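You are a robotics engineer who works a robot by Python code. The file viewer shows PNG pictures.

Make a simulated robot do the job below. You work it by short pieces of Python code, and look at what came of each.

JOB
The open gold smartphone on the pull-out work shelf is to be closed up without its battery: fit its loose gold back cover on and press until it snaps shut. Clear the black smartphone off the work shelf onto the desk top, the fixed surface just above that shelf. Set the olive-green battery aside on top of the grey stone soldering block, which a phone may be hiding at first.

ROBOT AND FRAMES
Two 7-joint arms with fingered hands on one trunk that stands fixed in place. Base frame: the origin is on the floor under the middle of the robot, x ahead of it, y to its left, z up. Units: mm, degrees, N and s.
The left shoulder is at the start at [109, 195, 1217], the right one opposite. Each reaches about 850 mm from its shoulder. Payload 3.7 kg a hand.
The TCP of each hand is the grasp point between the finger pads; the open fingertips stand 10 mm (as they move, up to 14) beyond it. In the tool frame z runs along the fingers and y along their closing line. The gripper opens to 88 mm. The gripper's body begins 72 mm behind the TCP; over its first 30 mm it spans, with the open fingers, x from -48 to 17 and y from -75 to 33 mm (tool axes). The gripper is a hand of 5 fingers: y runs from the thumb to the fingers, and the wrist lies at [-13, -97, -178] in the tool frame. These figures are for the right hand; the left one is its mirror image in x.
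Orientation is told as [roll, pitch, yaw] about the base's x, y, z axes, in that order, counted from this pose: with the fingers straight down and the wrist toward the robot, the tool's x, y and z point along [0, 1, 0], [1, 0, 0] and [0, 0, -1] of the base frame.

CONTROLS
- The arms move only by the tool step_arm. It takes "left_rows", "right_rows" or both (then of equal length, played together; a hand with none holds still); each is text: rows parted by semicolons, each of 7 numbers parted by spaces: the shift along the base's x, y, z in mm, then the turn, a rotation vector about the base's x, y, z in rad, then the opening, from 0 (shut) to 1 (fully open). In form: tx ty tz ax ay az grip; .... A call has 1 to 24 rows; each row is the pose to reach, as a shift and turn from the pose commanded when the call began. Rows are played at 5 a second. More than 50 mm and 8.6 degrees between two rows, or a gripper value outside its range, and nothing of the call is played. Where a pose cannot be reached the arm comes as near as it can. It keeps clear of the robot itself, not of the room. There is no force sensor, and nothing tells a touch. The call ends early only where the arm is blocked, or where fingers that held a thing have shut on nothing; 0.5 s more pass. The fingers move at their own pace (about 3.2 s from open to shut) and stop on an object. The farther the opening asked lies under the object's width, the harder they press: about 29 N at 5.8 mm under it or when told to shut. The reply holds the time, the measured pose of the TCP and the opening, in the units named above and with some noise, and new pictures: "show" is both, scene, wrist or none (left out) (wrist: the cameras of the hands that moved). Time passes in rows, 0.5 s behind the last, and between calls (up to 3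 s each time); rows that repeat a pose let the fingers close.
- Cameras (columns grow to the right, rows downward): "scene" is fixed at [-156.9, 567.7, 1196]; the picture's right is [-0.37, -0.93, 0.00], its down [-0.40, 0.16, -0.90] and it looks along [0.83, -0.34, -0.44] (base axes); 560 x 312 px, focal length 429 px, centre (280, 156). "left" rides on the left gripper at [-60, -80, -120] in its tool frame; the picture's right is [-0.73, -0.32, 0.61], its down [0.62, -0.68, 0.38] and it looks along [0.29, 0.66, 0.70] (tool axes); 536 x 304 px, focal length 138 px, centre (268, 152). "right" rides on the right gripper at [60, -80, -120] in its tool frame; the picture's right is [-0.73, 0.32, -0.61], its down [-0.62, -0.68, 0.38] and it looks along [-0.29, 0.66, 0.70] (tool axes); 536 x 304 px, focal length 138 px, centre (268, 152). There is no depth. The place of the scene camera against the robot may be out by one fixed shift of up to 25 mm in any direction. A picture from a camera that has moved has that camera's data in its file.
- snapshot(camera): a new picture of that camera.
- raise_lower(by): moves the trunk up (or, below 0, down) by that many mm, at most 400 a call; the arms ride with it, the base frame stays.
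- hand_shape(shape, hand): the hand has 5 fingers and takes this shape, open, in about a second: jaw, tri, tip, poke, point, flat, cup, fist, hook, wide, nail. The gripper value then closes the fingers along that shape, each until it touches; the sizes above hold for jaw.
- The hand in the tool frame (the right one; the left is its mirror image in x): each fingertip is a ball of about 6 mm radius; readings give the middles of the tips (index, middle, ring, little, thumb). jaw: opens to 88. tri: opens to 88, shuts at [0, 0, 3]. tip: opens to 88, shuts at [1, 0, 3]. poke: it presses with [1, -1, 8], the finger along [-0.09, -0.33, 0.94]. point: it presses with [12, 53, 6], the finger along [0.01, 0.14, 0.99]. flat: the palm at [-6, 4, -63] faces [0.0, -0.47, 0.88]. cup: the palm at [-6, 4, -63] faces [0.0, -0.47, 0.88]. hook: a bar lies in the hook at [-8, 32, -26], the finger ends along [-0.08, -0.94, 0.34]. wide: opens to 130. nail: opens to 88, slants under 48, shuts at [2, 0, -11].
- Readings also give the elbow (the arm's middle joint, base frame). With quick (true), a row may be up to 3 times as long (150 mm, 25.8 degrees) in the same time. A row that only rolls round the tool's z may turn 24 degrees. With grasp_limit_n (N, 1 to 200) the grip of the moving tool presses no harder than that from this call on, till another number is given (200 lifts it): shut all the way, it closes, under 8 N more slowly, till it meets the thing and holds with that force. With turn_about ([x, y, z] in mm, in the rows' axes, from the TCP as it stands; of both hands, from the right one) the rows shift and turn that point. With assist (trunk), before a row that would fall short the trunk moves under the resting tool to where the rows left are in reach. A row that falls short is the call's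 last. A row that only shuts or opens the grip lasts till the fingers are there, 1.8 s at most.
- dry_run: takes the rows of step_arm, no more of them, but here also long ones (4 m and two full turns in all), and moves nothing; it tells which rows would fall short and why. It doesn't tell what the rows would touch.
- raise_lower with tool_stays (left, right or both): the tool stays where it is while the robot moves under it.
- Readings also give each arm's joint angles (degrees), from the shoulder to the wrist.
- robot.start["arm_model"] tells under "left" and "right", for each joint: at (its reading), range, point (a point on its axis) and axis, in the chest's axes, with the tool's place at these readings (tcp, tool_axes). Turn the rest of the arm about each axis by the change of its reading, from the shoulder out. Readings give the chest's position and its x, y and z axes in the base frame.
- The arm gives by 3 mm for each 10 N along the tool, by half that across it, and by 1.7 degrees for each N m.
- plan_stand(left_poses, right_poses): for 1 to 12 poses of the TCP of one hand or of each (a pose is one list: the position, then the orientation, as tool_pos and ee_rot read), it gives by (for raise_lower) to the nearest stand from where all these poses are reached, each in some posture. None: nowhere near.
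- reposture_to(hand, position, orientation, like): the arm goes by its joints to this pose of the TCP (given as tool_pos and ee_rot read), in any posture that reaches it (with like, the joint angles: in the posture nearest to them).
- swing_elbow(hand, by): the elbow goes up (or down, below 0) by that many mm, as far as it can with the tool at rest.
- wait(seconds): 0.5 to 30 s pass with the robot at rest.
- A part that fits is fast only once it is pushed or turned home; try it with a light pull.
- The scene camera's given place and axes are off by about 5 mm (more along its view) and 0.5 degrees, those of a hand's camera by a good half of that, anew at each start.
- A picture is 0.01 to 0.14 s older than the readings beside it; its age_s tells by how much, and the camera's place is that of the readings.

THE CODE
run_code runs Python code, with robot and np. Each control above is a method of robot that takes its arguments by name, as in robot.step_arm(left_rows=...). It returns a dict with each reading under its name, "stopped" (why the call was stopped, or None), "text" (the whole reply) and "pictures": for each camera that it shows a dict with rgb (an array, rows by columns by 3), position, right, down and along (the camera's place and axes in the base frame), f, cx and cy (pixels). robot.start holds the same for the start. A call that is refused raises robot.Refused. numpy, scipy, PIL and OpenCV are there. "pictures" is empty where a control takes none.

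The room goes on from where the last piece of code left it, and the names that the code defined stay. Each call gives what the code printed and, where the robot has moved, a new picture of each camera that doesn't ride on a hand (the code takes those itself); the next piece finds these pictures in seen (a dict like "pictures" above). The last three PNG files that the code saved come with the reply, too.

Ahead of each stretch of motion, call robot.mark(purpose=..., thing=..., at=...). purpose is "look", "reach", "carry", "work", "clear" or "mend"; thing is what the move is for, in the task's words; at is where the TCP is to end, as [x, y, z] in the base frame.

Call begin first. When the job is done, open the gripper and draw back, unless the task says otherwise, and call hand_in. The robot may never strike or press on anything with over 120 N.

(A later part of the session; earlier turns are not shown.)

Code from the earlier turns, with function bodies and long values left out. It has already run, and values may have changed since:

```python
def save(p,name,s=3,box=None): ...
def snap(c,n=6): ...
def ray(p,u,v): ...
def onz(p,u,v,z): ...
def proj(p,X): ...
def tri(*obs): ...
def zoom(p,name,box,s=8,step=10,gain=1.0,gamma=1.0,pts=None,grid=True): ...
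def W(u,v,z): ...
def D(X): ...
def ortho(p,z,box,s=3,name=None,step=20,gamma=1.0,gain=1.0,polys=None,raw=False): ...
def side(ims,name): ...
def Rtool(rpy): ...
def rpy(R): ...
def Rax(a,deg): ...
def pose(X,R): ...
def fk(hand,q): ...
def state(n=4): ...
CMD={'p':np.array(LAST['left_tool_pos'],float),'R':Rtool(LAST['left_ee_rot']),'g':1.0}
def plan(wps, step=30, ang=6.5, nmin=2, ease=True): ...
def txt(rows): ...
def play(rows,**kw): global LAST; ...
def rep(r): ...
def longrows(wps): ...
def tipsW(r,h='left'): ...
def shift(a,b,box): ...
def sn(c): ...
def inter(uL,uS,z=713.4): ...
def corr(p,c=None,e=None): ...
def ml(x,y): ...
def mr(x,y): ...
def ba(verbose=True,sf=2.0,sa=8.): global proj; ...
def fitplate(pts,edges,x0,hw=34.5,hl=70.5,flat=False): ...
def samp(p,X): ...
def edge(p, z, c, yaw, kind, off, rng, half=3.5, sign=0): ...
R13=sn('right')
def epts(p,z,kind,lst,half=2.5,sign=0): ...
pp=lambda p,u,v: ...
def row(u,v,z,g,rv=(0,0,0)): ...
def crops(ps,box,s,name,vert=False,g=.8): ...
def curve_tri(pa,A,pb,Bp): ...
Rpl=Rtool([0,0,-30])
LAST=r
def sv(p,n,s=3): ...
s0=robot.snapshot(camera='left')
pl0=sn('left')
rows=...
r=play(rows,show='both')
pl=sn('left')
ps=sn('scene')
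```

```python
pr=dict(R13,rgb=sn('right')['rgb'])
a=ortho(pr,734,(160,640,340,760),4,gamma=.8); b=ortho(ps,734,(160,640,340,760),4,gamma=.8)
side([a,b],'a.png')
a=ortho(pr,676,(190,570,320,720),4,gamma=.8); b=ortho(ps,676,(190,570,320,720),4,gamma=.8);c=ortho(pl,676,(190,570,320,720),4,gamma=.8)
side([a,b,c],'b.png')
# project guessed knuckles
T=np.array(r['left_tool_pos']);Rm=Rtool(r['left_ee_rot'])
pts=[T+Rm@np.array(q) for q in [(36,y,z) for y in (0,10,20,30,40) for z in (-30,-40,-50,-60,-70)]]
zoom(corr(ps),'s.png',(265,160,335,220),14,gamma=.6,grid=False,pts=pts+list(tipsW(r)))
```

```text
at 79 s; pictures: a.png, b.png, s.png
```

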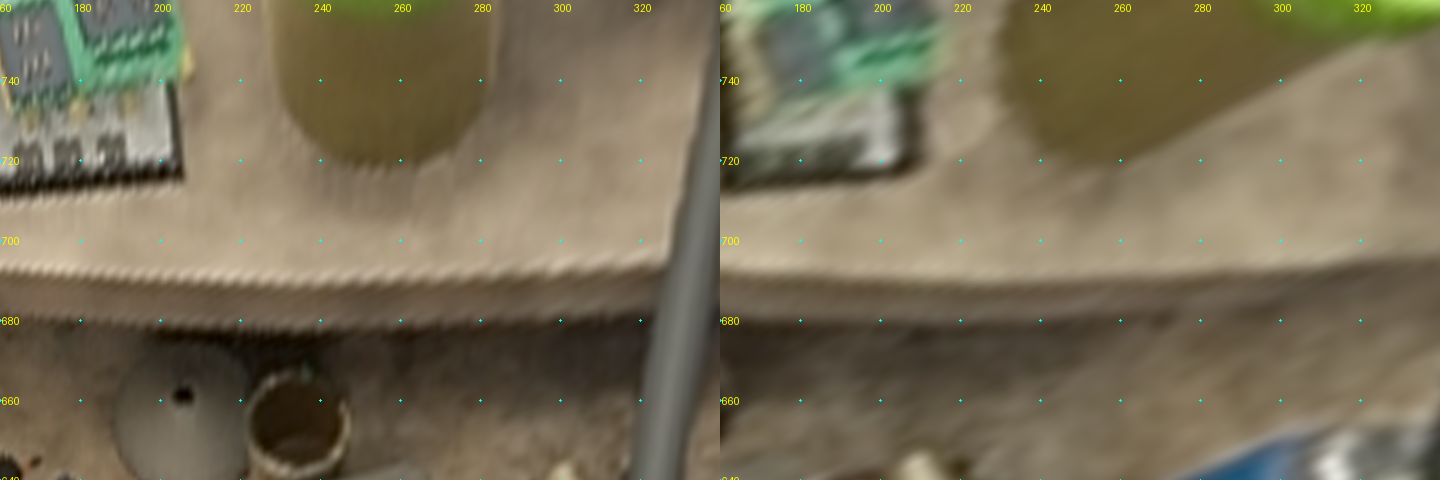

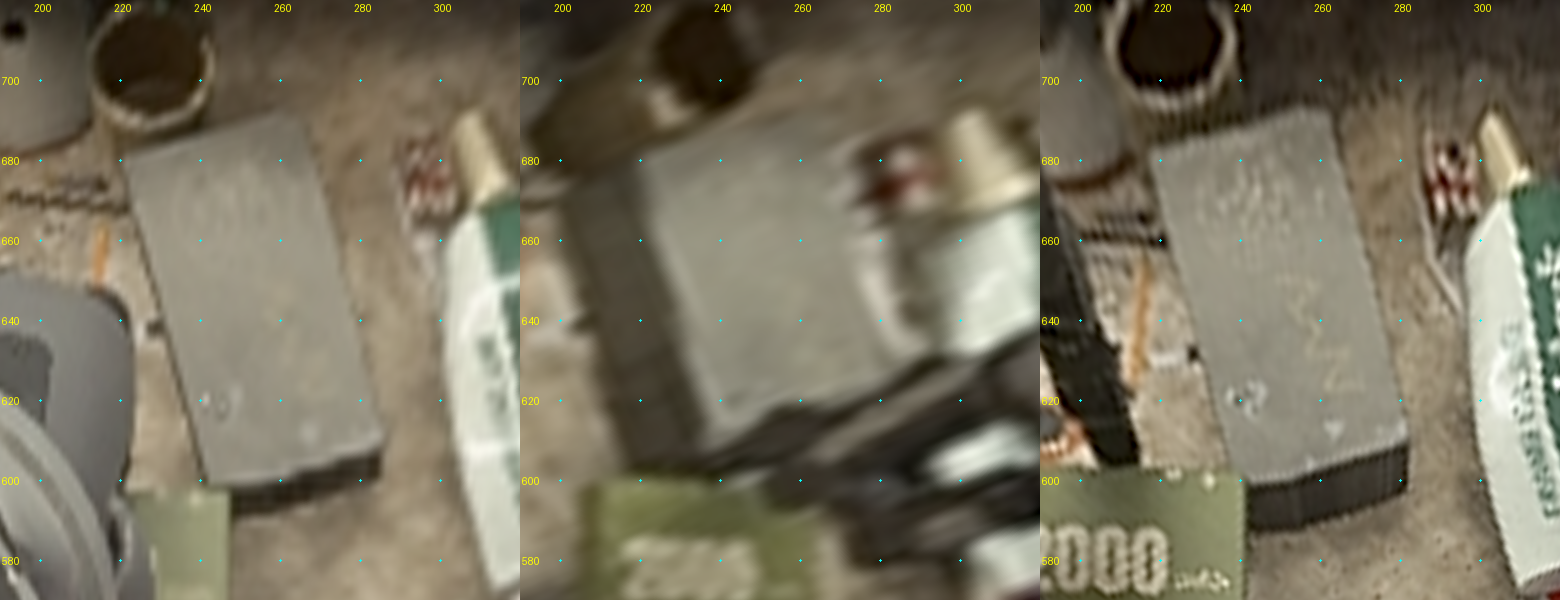

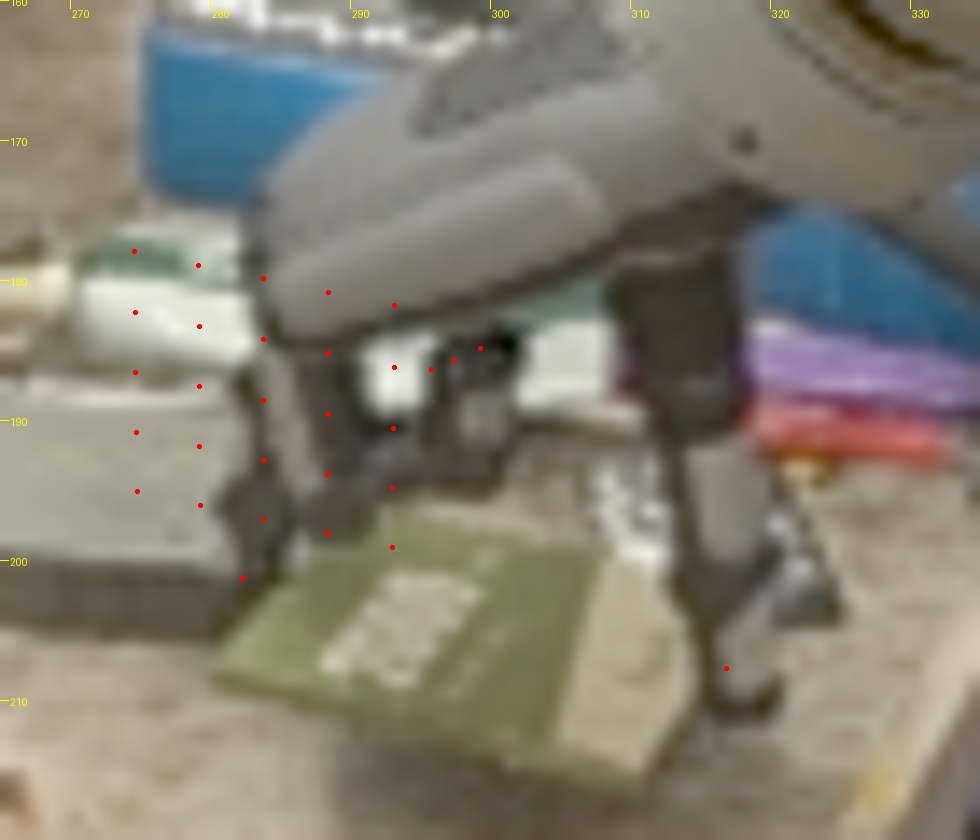

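```python
robot.mark(purpose='carry',thing='olive-green battery',at=[float(x) for x in W(253.5,636,684)])
rows=plan([(W(236,595,701),Rtool([0,0,5]),0.0),(W(253.5,635,696),Rpl,0.0)],step=20,ang=6.2)
print(len(rows))
print(robot.dry_run(left_rows=txt(rows))['text'])
d=np.diff(np.r_[np.zeros((1,7)),rows],axis=0); print(np.degrees(np.linalg.norm(d[:,3:6],axis=1)).max())
r=play(rows,show='both')
print(D(tipsW(r)).round(1))
pl1=pl
pl=sn('left'); ps=sn('scene'); pr=dict(R13,rgb=sn('right')['rgb'])
crops([pl1,pl],(200,100,350,250),5,'l.png')
zoom(ps,'s.png',(225,150,315,225),12,gamma=.7,grid=False)
a=ortho(pr,676,(190,570,330,720),4,gamma=.8);c=ortho(pl,676,(190,570,330,720),4,gamma=.8);c2=ortho(pl,692,(190,570,330,720),4,gamma=.8)
side([a,c,c2],'b.png')
```

```text
16
every row is in reach
left fingertips at the last pose, as now bent (base frame): [[661.0, 251.0, 691.0], [630.0, 277.0, 744.0], [636.0, 291.0, 750.0], [639.0, 299.0, 754.0], [594.0, 290.0, 692.0]]
5.841064453125008
t 82.6 stop None uvz [252.6 634.8 694.8] cmd [253.5 635.  696. ] rot [0.0, -0.1, -30.0] cmd [  0.   0. -30.] w 63.0
  q [-50.9, 128.8, 27.8, 102.0, -5.2, -12.2, 105.6] elbow [ -23.  608. 1125.] tips [[0.7, 38.3, 3.3], [7.2, -2.4, -48.1], [21.8, -3.8, -54.3], [31.7, -4.1, -58.3], [0.4, -39.3, 2.3]]
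[[289.5 645.4 691.6]
 [248.4 641.1 742.9]
 [243.2 654.8 749.1]
 [240.4 664.3 753.1]
 [214.6 625.  692.4]]
at 83 s; pictures: scene, l.png, s.png, b.png
```

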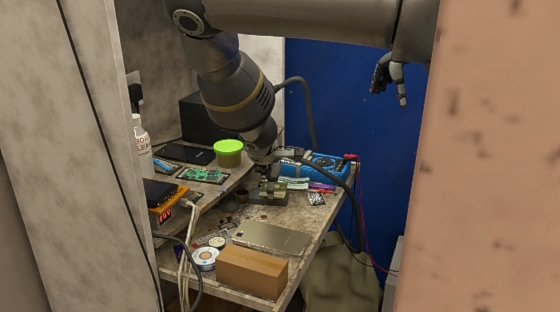

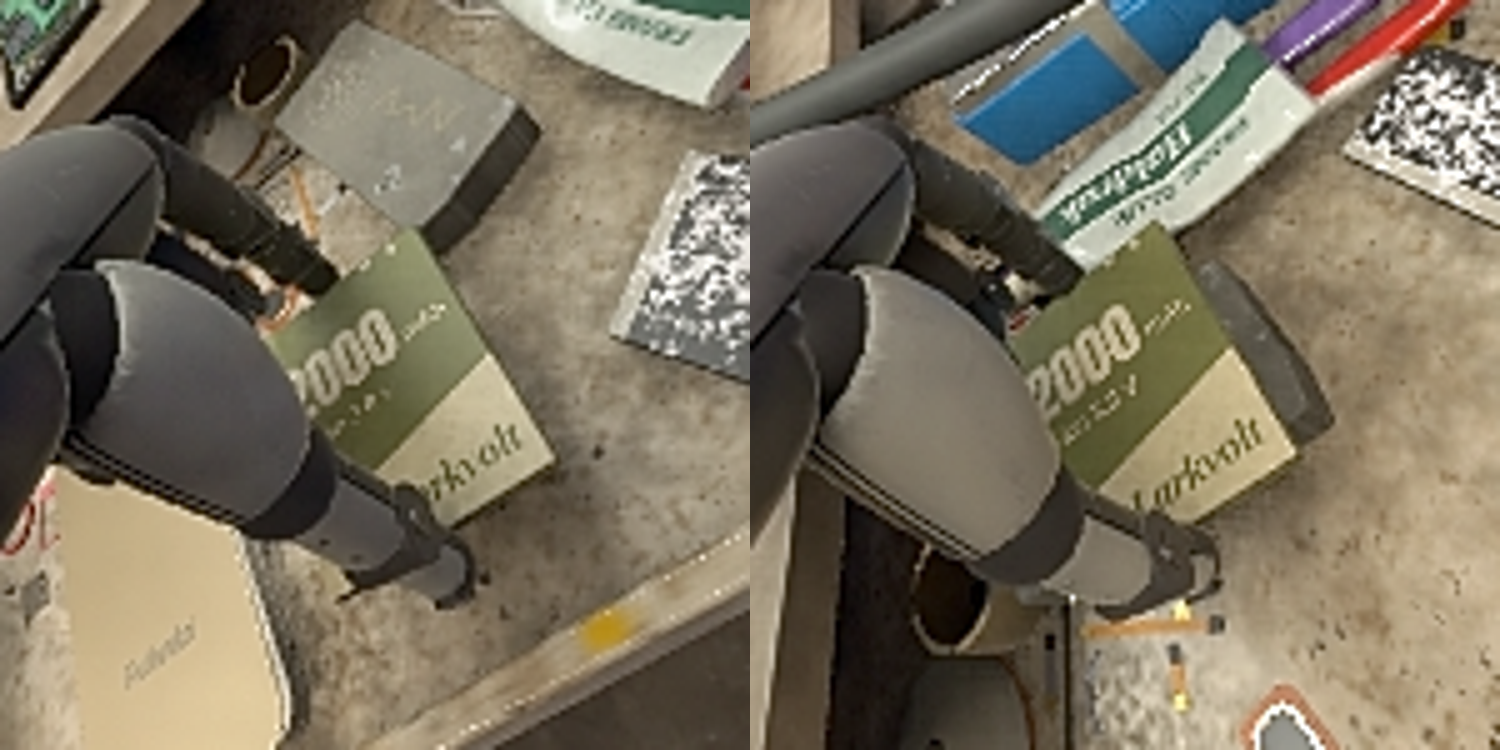

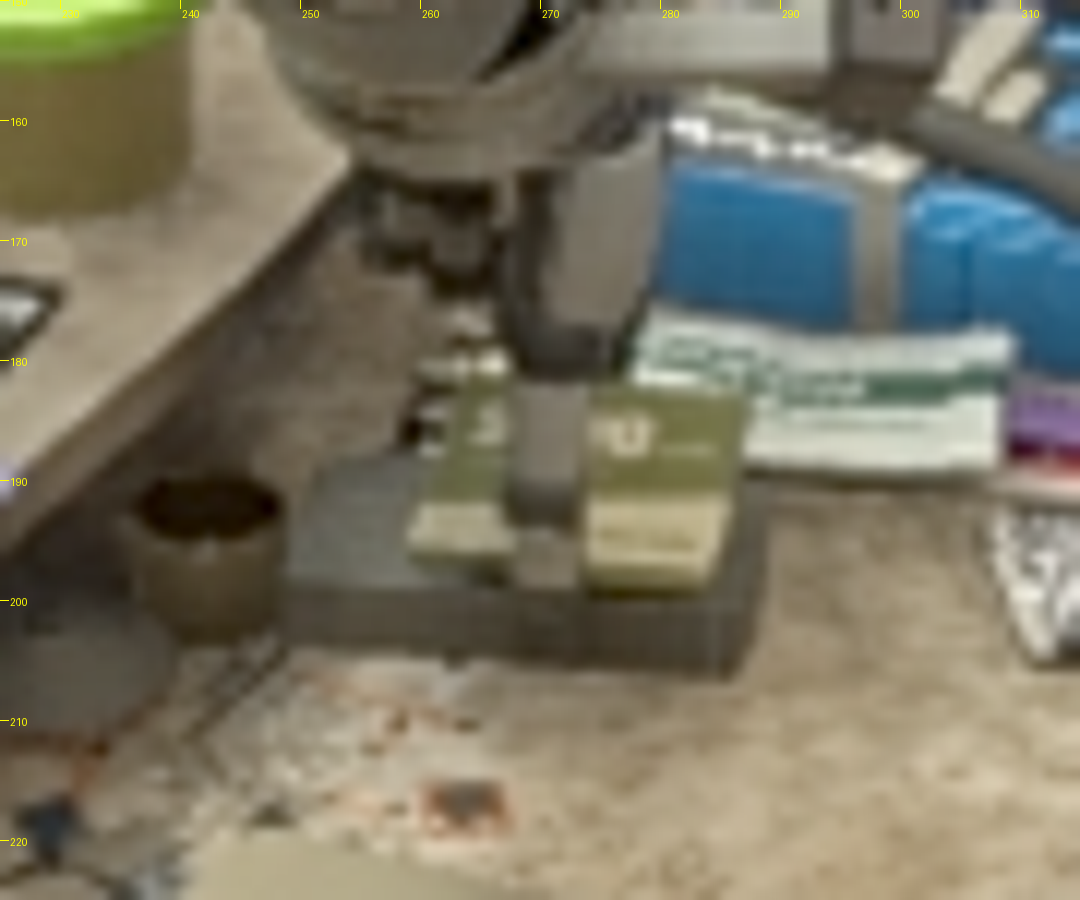

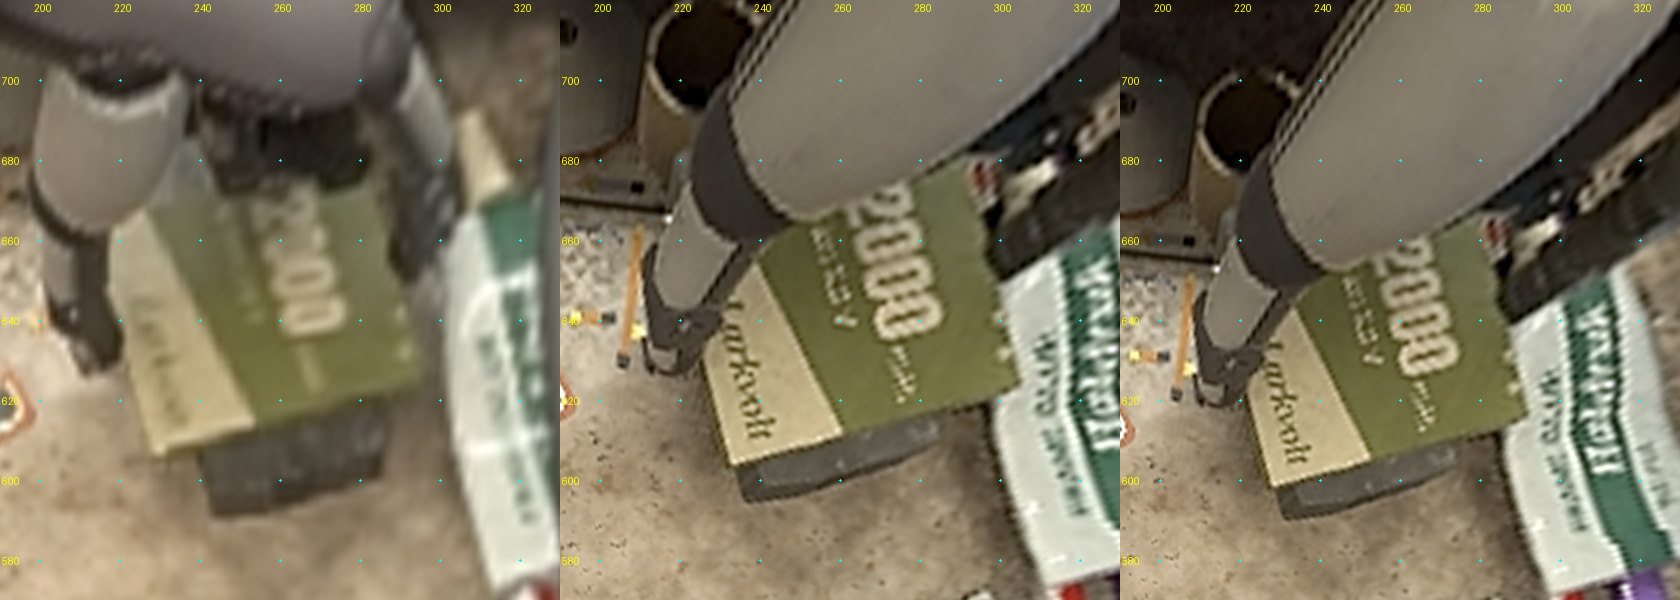

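```python
robot.mark(purpose='carry',thing='olive-green battery',at=[float(x) for x in W(254,639,684.2)])
rows=np.array([row(253.8,637.5,692.5,0),row(254,639,688.5,0),row(254,639,685.8,0),row(254,639,684.2,0)])
r=play(rows,show='both')
print(D(tipsW(r)).round(1))
pl1=pl
pl=sn('left'); ps=sn('scene'); pr=dict(R13,rgb=sn('right')['rgb'])
crops([pl1,pl],(200,100,350,250),5,'l.png')
zoom(ps,'s.png',(225,150,315,225),12,gamma=.7,grid=False)
a=ortho(pr,678,(190,570,330,720),4,gamma=.8);c=ortho(pl,676,(190,570,330,720),4,gamma=.8);c2=ortho(pl,680,(190,570,330,720),4,gamma=.8)
side([a,c,c2],'b.png')
```

```text
t 83.9 stop None uvz [253.5 639.4 683.8] cmd [254.  639.  684.2] rot [0.0, -0.1, -30.0] cmd [  0.   0. -30.] w 62.9
  q [-53.9, 128.7, 30.0, 99.6, -6.2, -11.3, 105.5] elbow [ -21.  609. 1115.] tips [[0.7, 38.3, 3.3], [7.2, -2.4, -48.1], [21.8, -3.8, -54.3], [31.7, -4.1, -58.3], [0.4, -39.3, 2.3]]
[[290.3 650.  680.6]
 [249.2 645.7 731.9]
 [244.1 659.5 738.1]
 [241.2 669.  742.1]
 [215.4 629.7 681.4]]
at 84 s; pictures: scene, l.png, s.png, b.png
```

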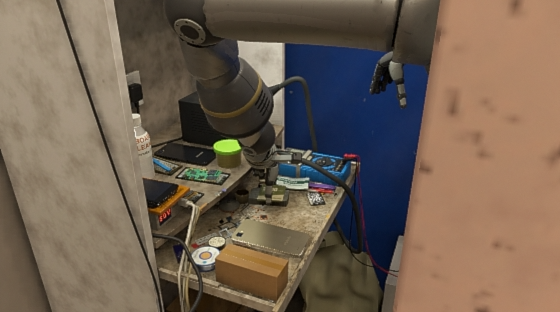

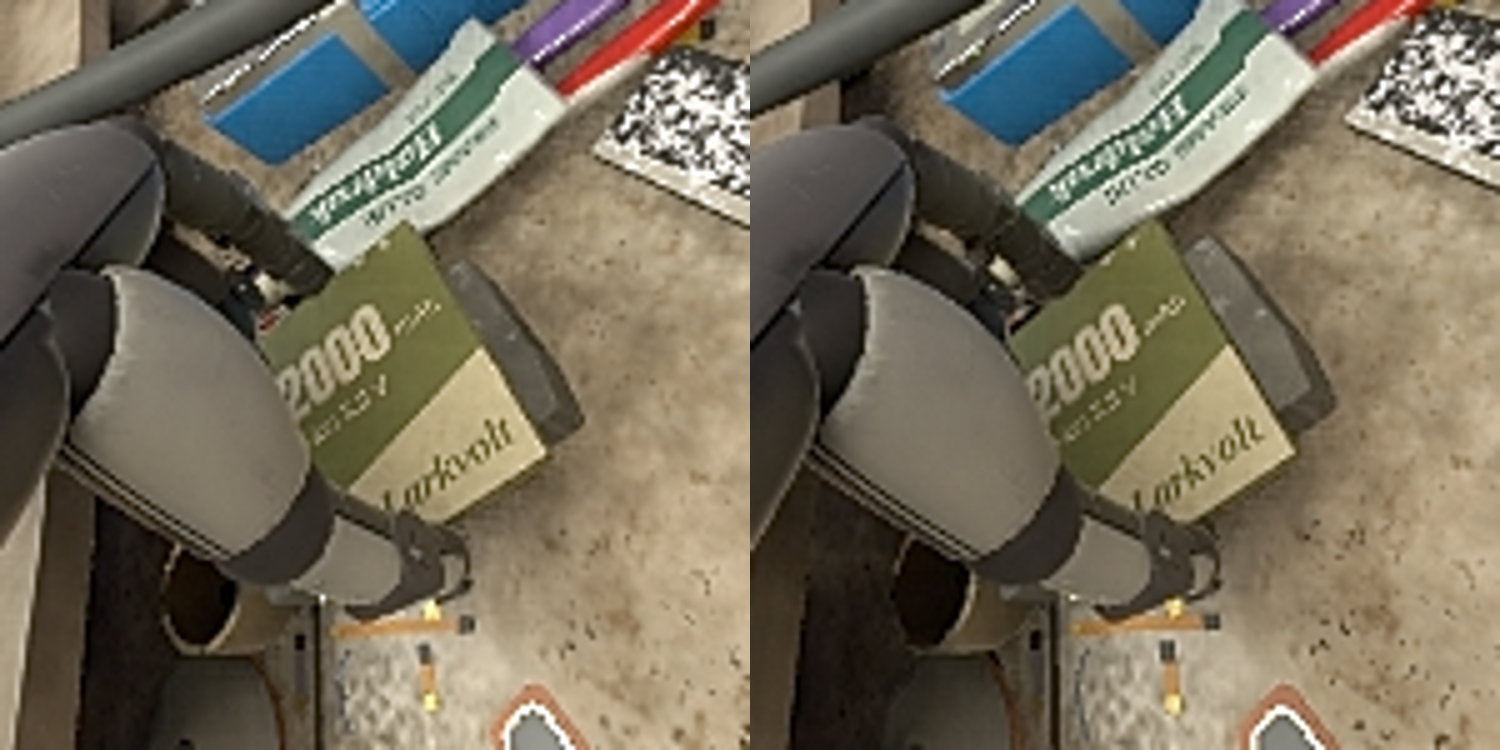

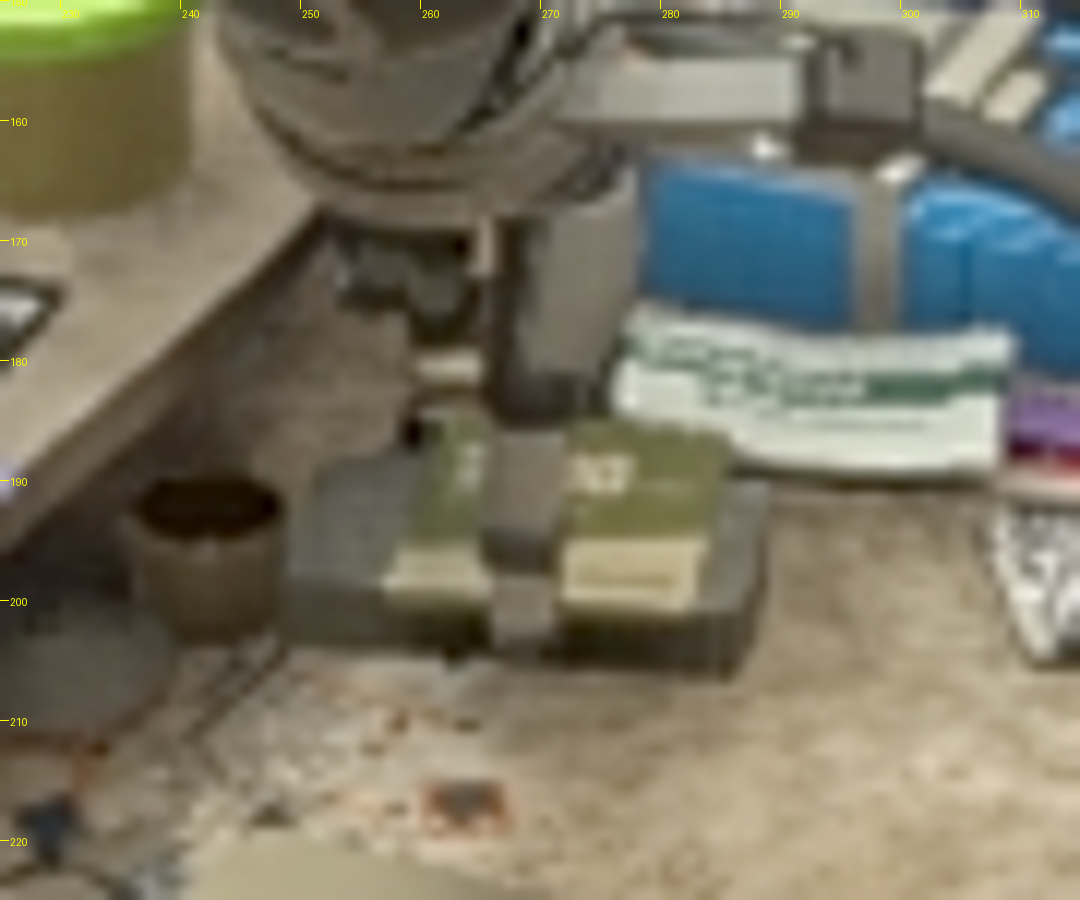

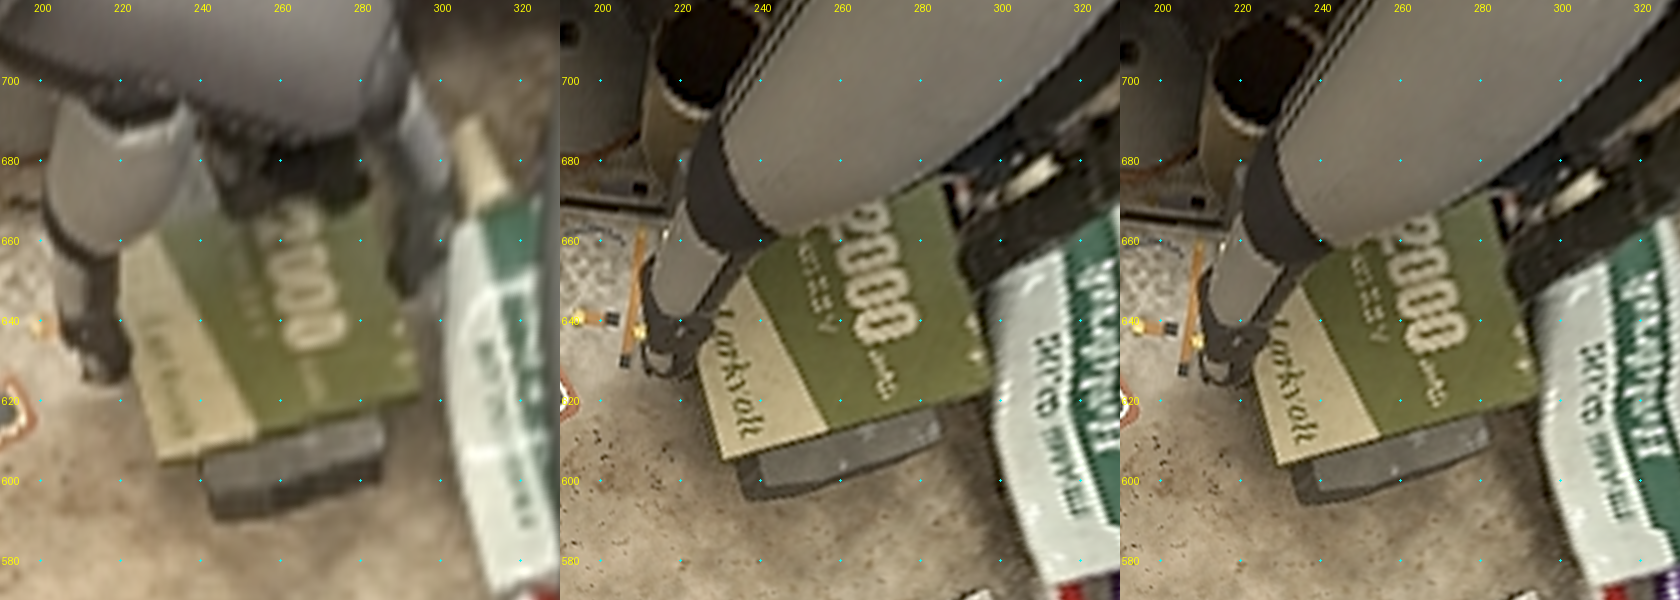

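```python
robot.mark(purpose='clear',thing='olive-green battery',at=[float(x) for x in W(215,560,800)])
rows=np.array([row(254,639,682.9,0),row(254,639,682.9,0.85)])
r=play(rows,show='both')
print(D(tipsW(r)).round(1))
pl1=pl
pl=sn('left'); ps=sn('scene'); pr=dict(R13,rgb=sn('right')['rgb'])
crops([pl1,pl],(200,100,350,250),5,'l.png')
zoom(ps,'s.png',(225,150,315,225),12,gamma=.7,grid=False)
a=ortho(pr,678,(190,570,330,720),4,gamma=.8);c2=ortho(pl,680,(190,570,330,720),4,gamma=.8)
side([a,c2],'b.png')
```

```text
t 85.5 stop None uvz [254.  638.5 683.5] cmd [254.  639.  682.9] rot [0.0, -0.1, -30.0] cmd [  0.   0. -30.] w 73.6
  q [-54.1, 128.7, 30.2, 99.4, -6.2, -11.3, 105.5] elbow [ -20.  610. 1109.] tips [[0.8, 44.1, 4.3], [7.1, -2.6, -43.0], [20.8, -5.3, -51.1], [32.1, -4.7, -55.5], [0.0, -43.9, 1.1]]
[[296.4 650.7 679.3]
 [249.6 644.7 726.5]
 [243.4 657.2 734.6]
 [241.1 668.3 739. ]
 [211.6 627.2 682.3]]
at 86 s; pictures: scene, l.png, s.png, b.png
```

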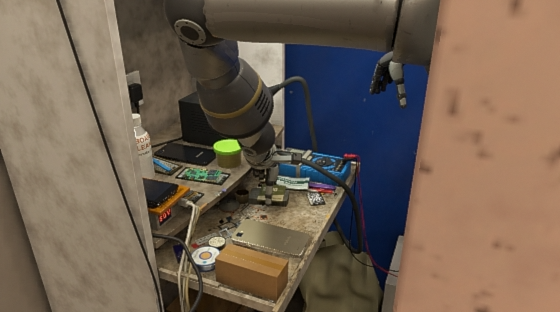

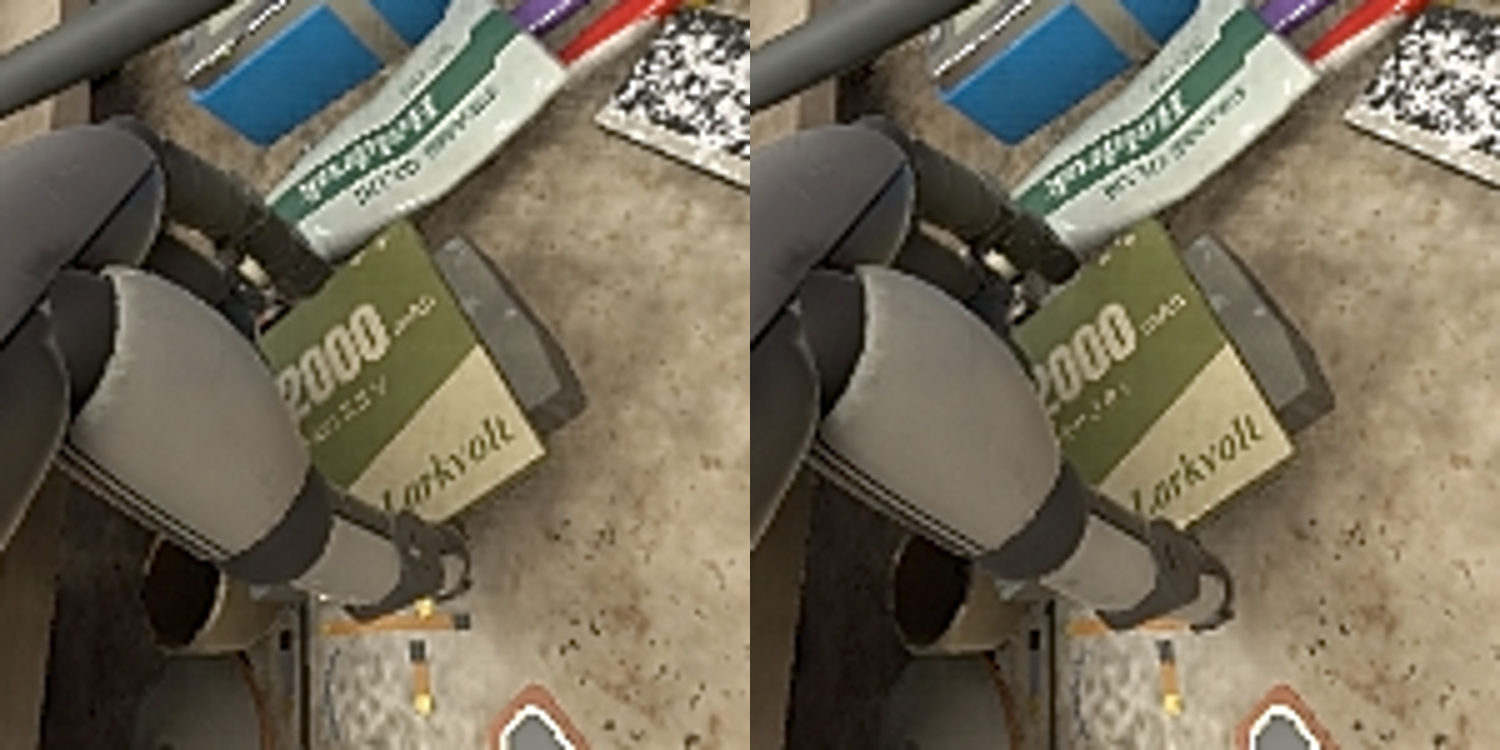

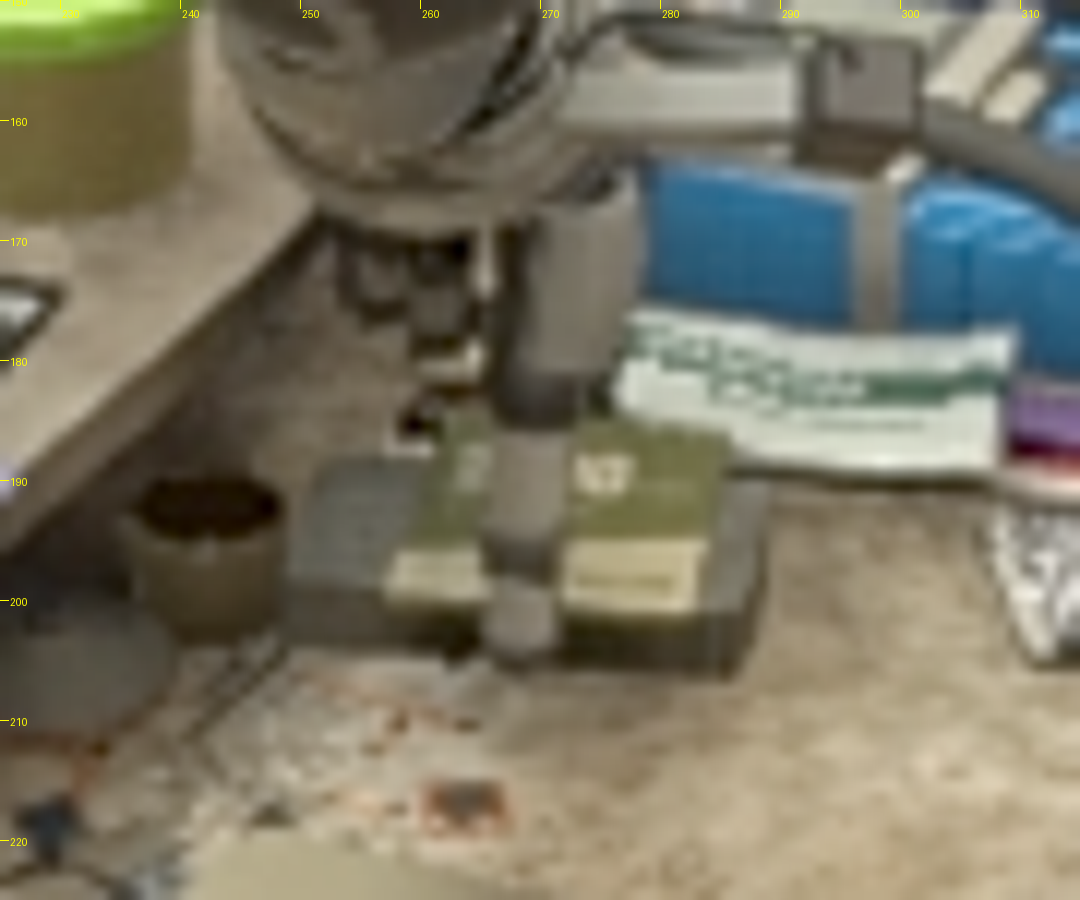

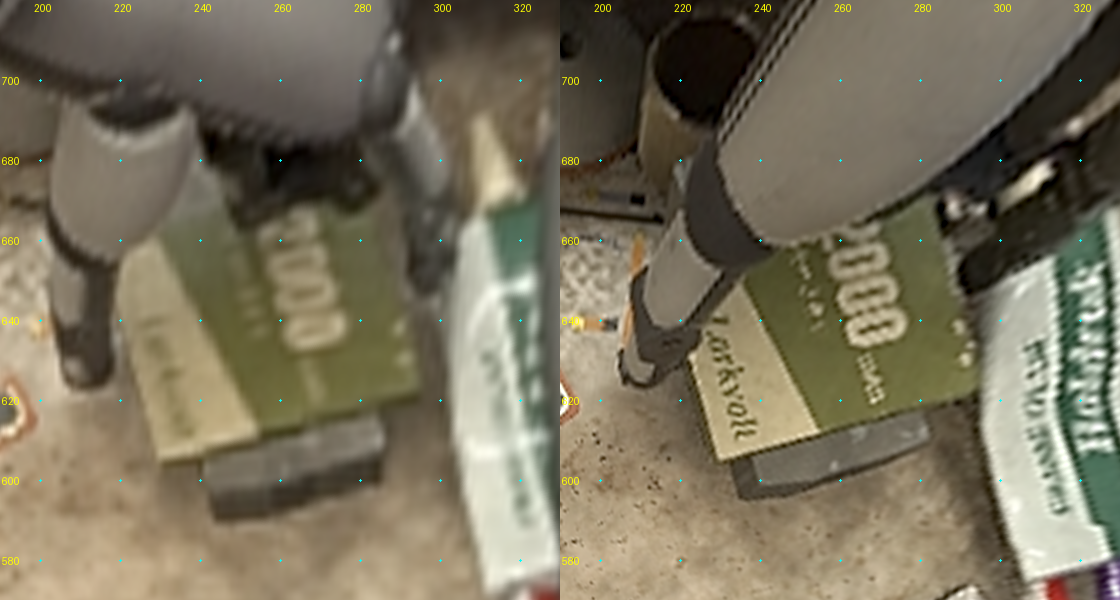

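```python
robot.mark(purpose='clear',thing='olive-green battery',at=[float(x) for x in W(190,530,850)])
rows=plan([(W(253.8,638,700),None,0.85),(W(246,622,745),None,0.88),(W(190,530,850),None,1.0)],step=22)
print(len(rows)); print(D(rows[:,:3]+CMD['p']).round(1))
dr=robot.dry_run(left_rows=txt(rows))['text'];print(dr)
if dr.startswith('every row'):
    r=play(rows,show='both')
    pl=sn('left'); ps=sn('scene'); pr=dict(R13,rgb=sn('right')['rgb'])
    sv(pl,'l.png');zoom(ps,'s.png',(140,110,370,312),6,gamma=.8,grid=False);zoom(pr,'r.png',(0,0,260,210),5,gamma=.8,grid=False)
```

```text
13
[[253.9 638.6 693.1]
 [253.5 637.1 706.2]
 [251.4 632.6 721.7]
 [247.7 625.3 738.3]
 [243.4 617.1 754.4]
 [238.1 607.6 770.7]
 [231.9 596.8 786.6]
 [224.8 585.  801.7]
 [217.1 572.7 815.3]
 [209.4 560.3 827.1]
 [201.9 548.6 836.9]
 [195.3 538.2 844.6]
 [190.  530.  850. ]]
every row is in reach
left fingertips at the last pose, as now bent (base frame): [[548.0, 219.0, 847.0], [510.0, 248.0, 893.0], [515.0, 261.0, 901.0], [520.0, 270.0, 906.0], [471.0, 263.0, 848.0]]
t 88.6 stop None uvz [189.4 531.2 849.8] cmd [190. 530. 850.] rot [-0.1, -0.1, -29.9] cmd [  0.   0. -30.] w 78.5
  q [-1.3, 129.5, -6.7, 141.0, 4.8, -21.3, 103.1] elbow [ -89.  553. 1275.] tips [[-0.2, 49.6, 2.4], [7.1, -2.9, -39.6], [20.8, -5.4, -48.0], [30.9, -5.8, -52.9], [-0.8, -50.1, 1.7]]
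at 91 s; pictures: scene, l.png, s.png, r.png
```

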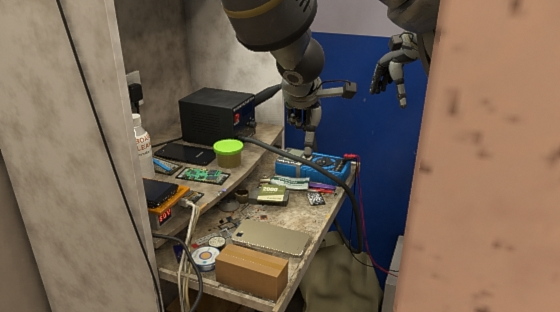

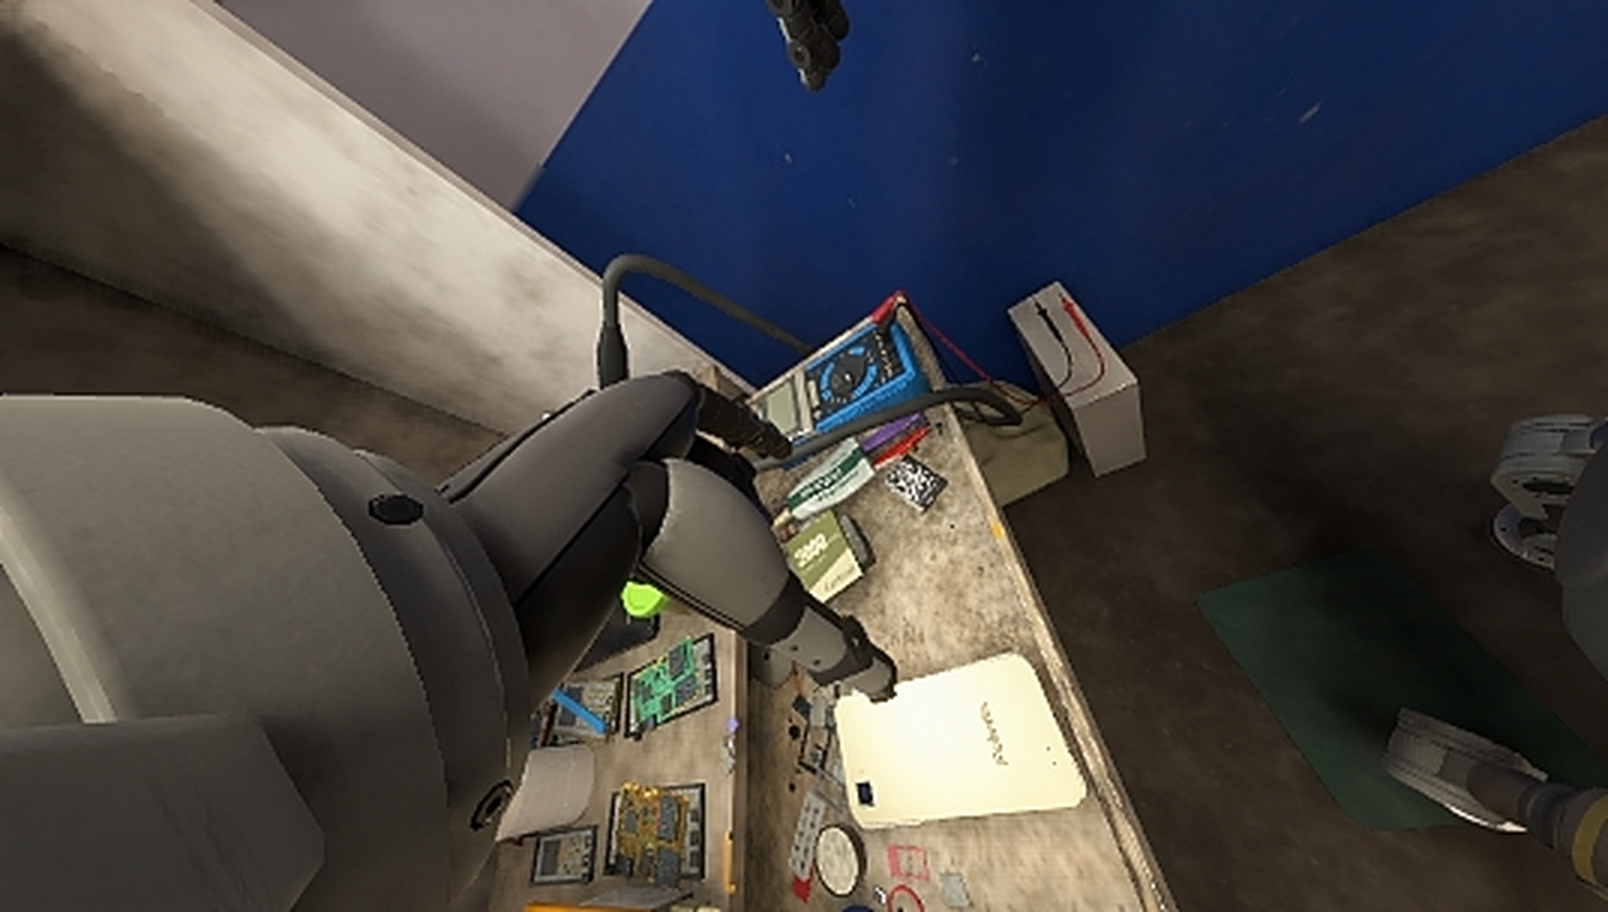

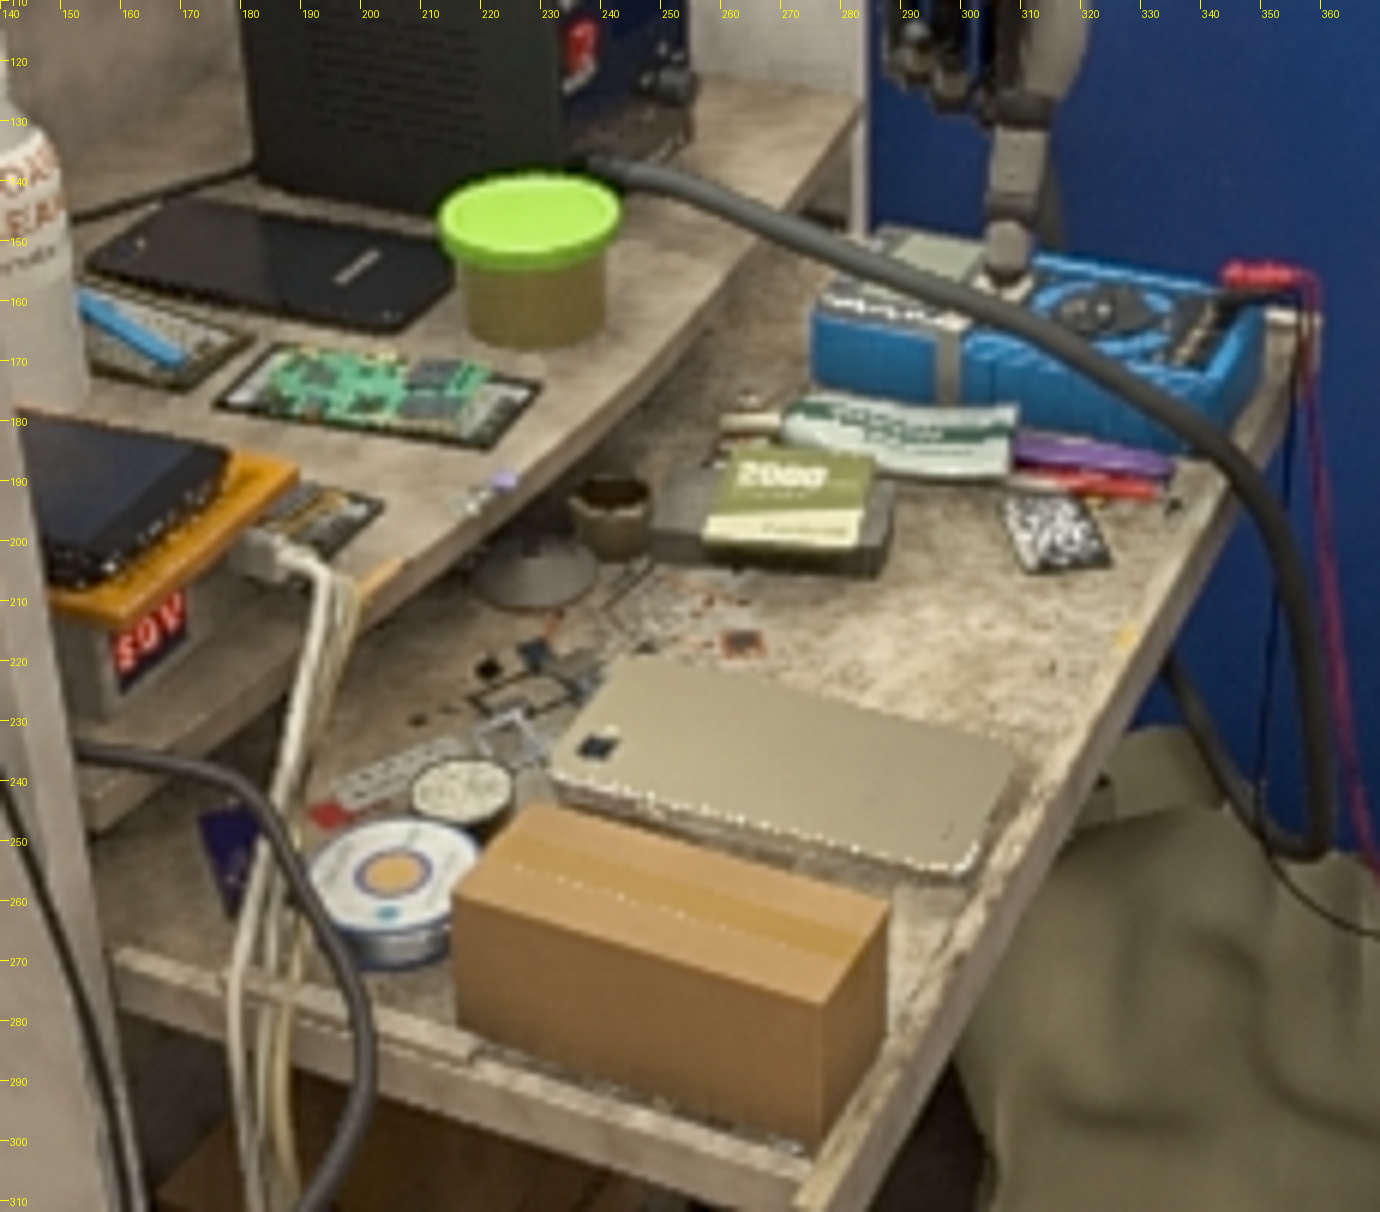

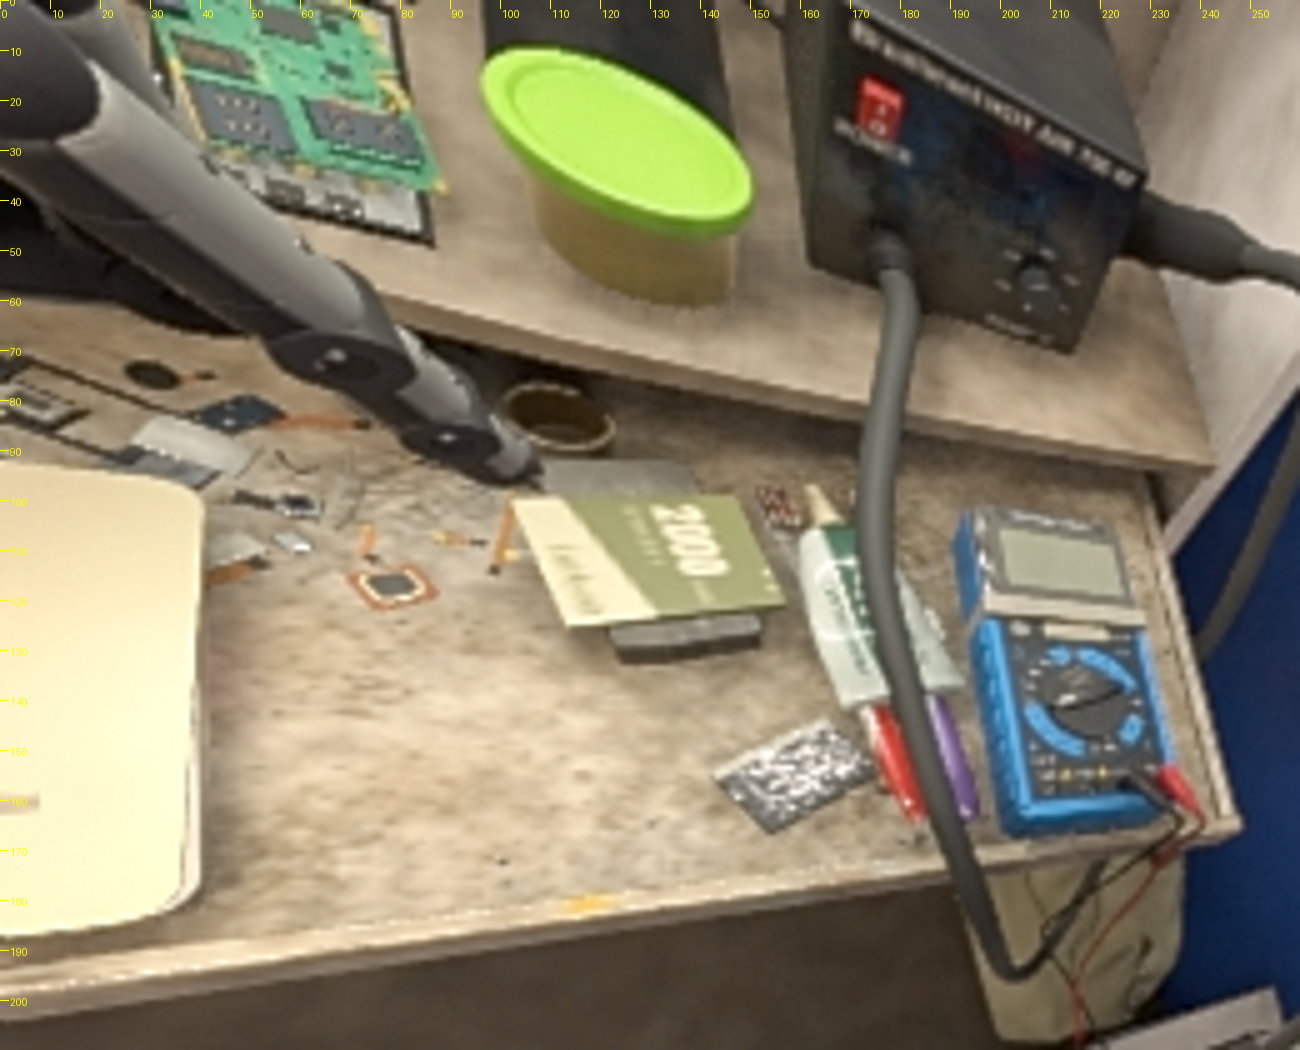

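```python
p0=dict(robot.start['pictures']['scene']); p0['rgb']=np.asarray(p0['rgb'],float)
crops([p0,ps],(140,110,370,312),4,'a.png')
p0c=dict(ps,rgb=p0['rgb'])
side([ortho(R13,664,(180,490,420,740),3,gamma=.9),ortho(pr,664,(180,490,420,740),3,gamma=.9)],'b.png')
side([ortho(pl,668,(60,490,180,670),4,gamma=2.0),ortho(pr,668,(60,490,180,670),4,gamma=2.0),ortho(ps,668,(60,490,180,670),4,gamma=1.0)],'c.png')
```

```text
at 91 s; pictures: a.png, b.png, c.png
```

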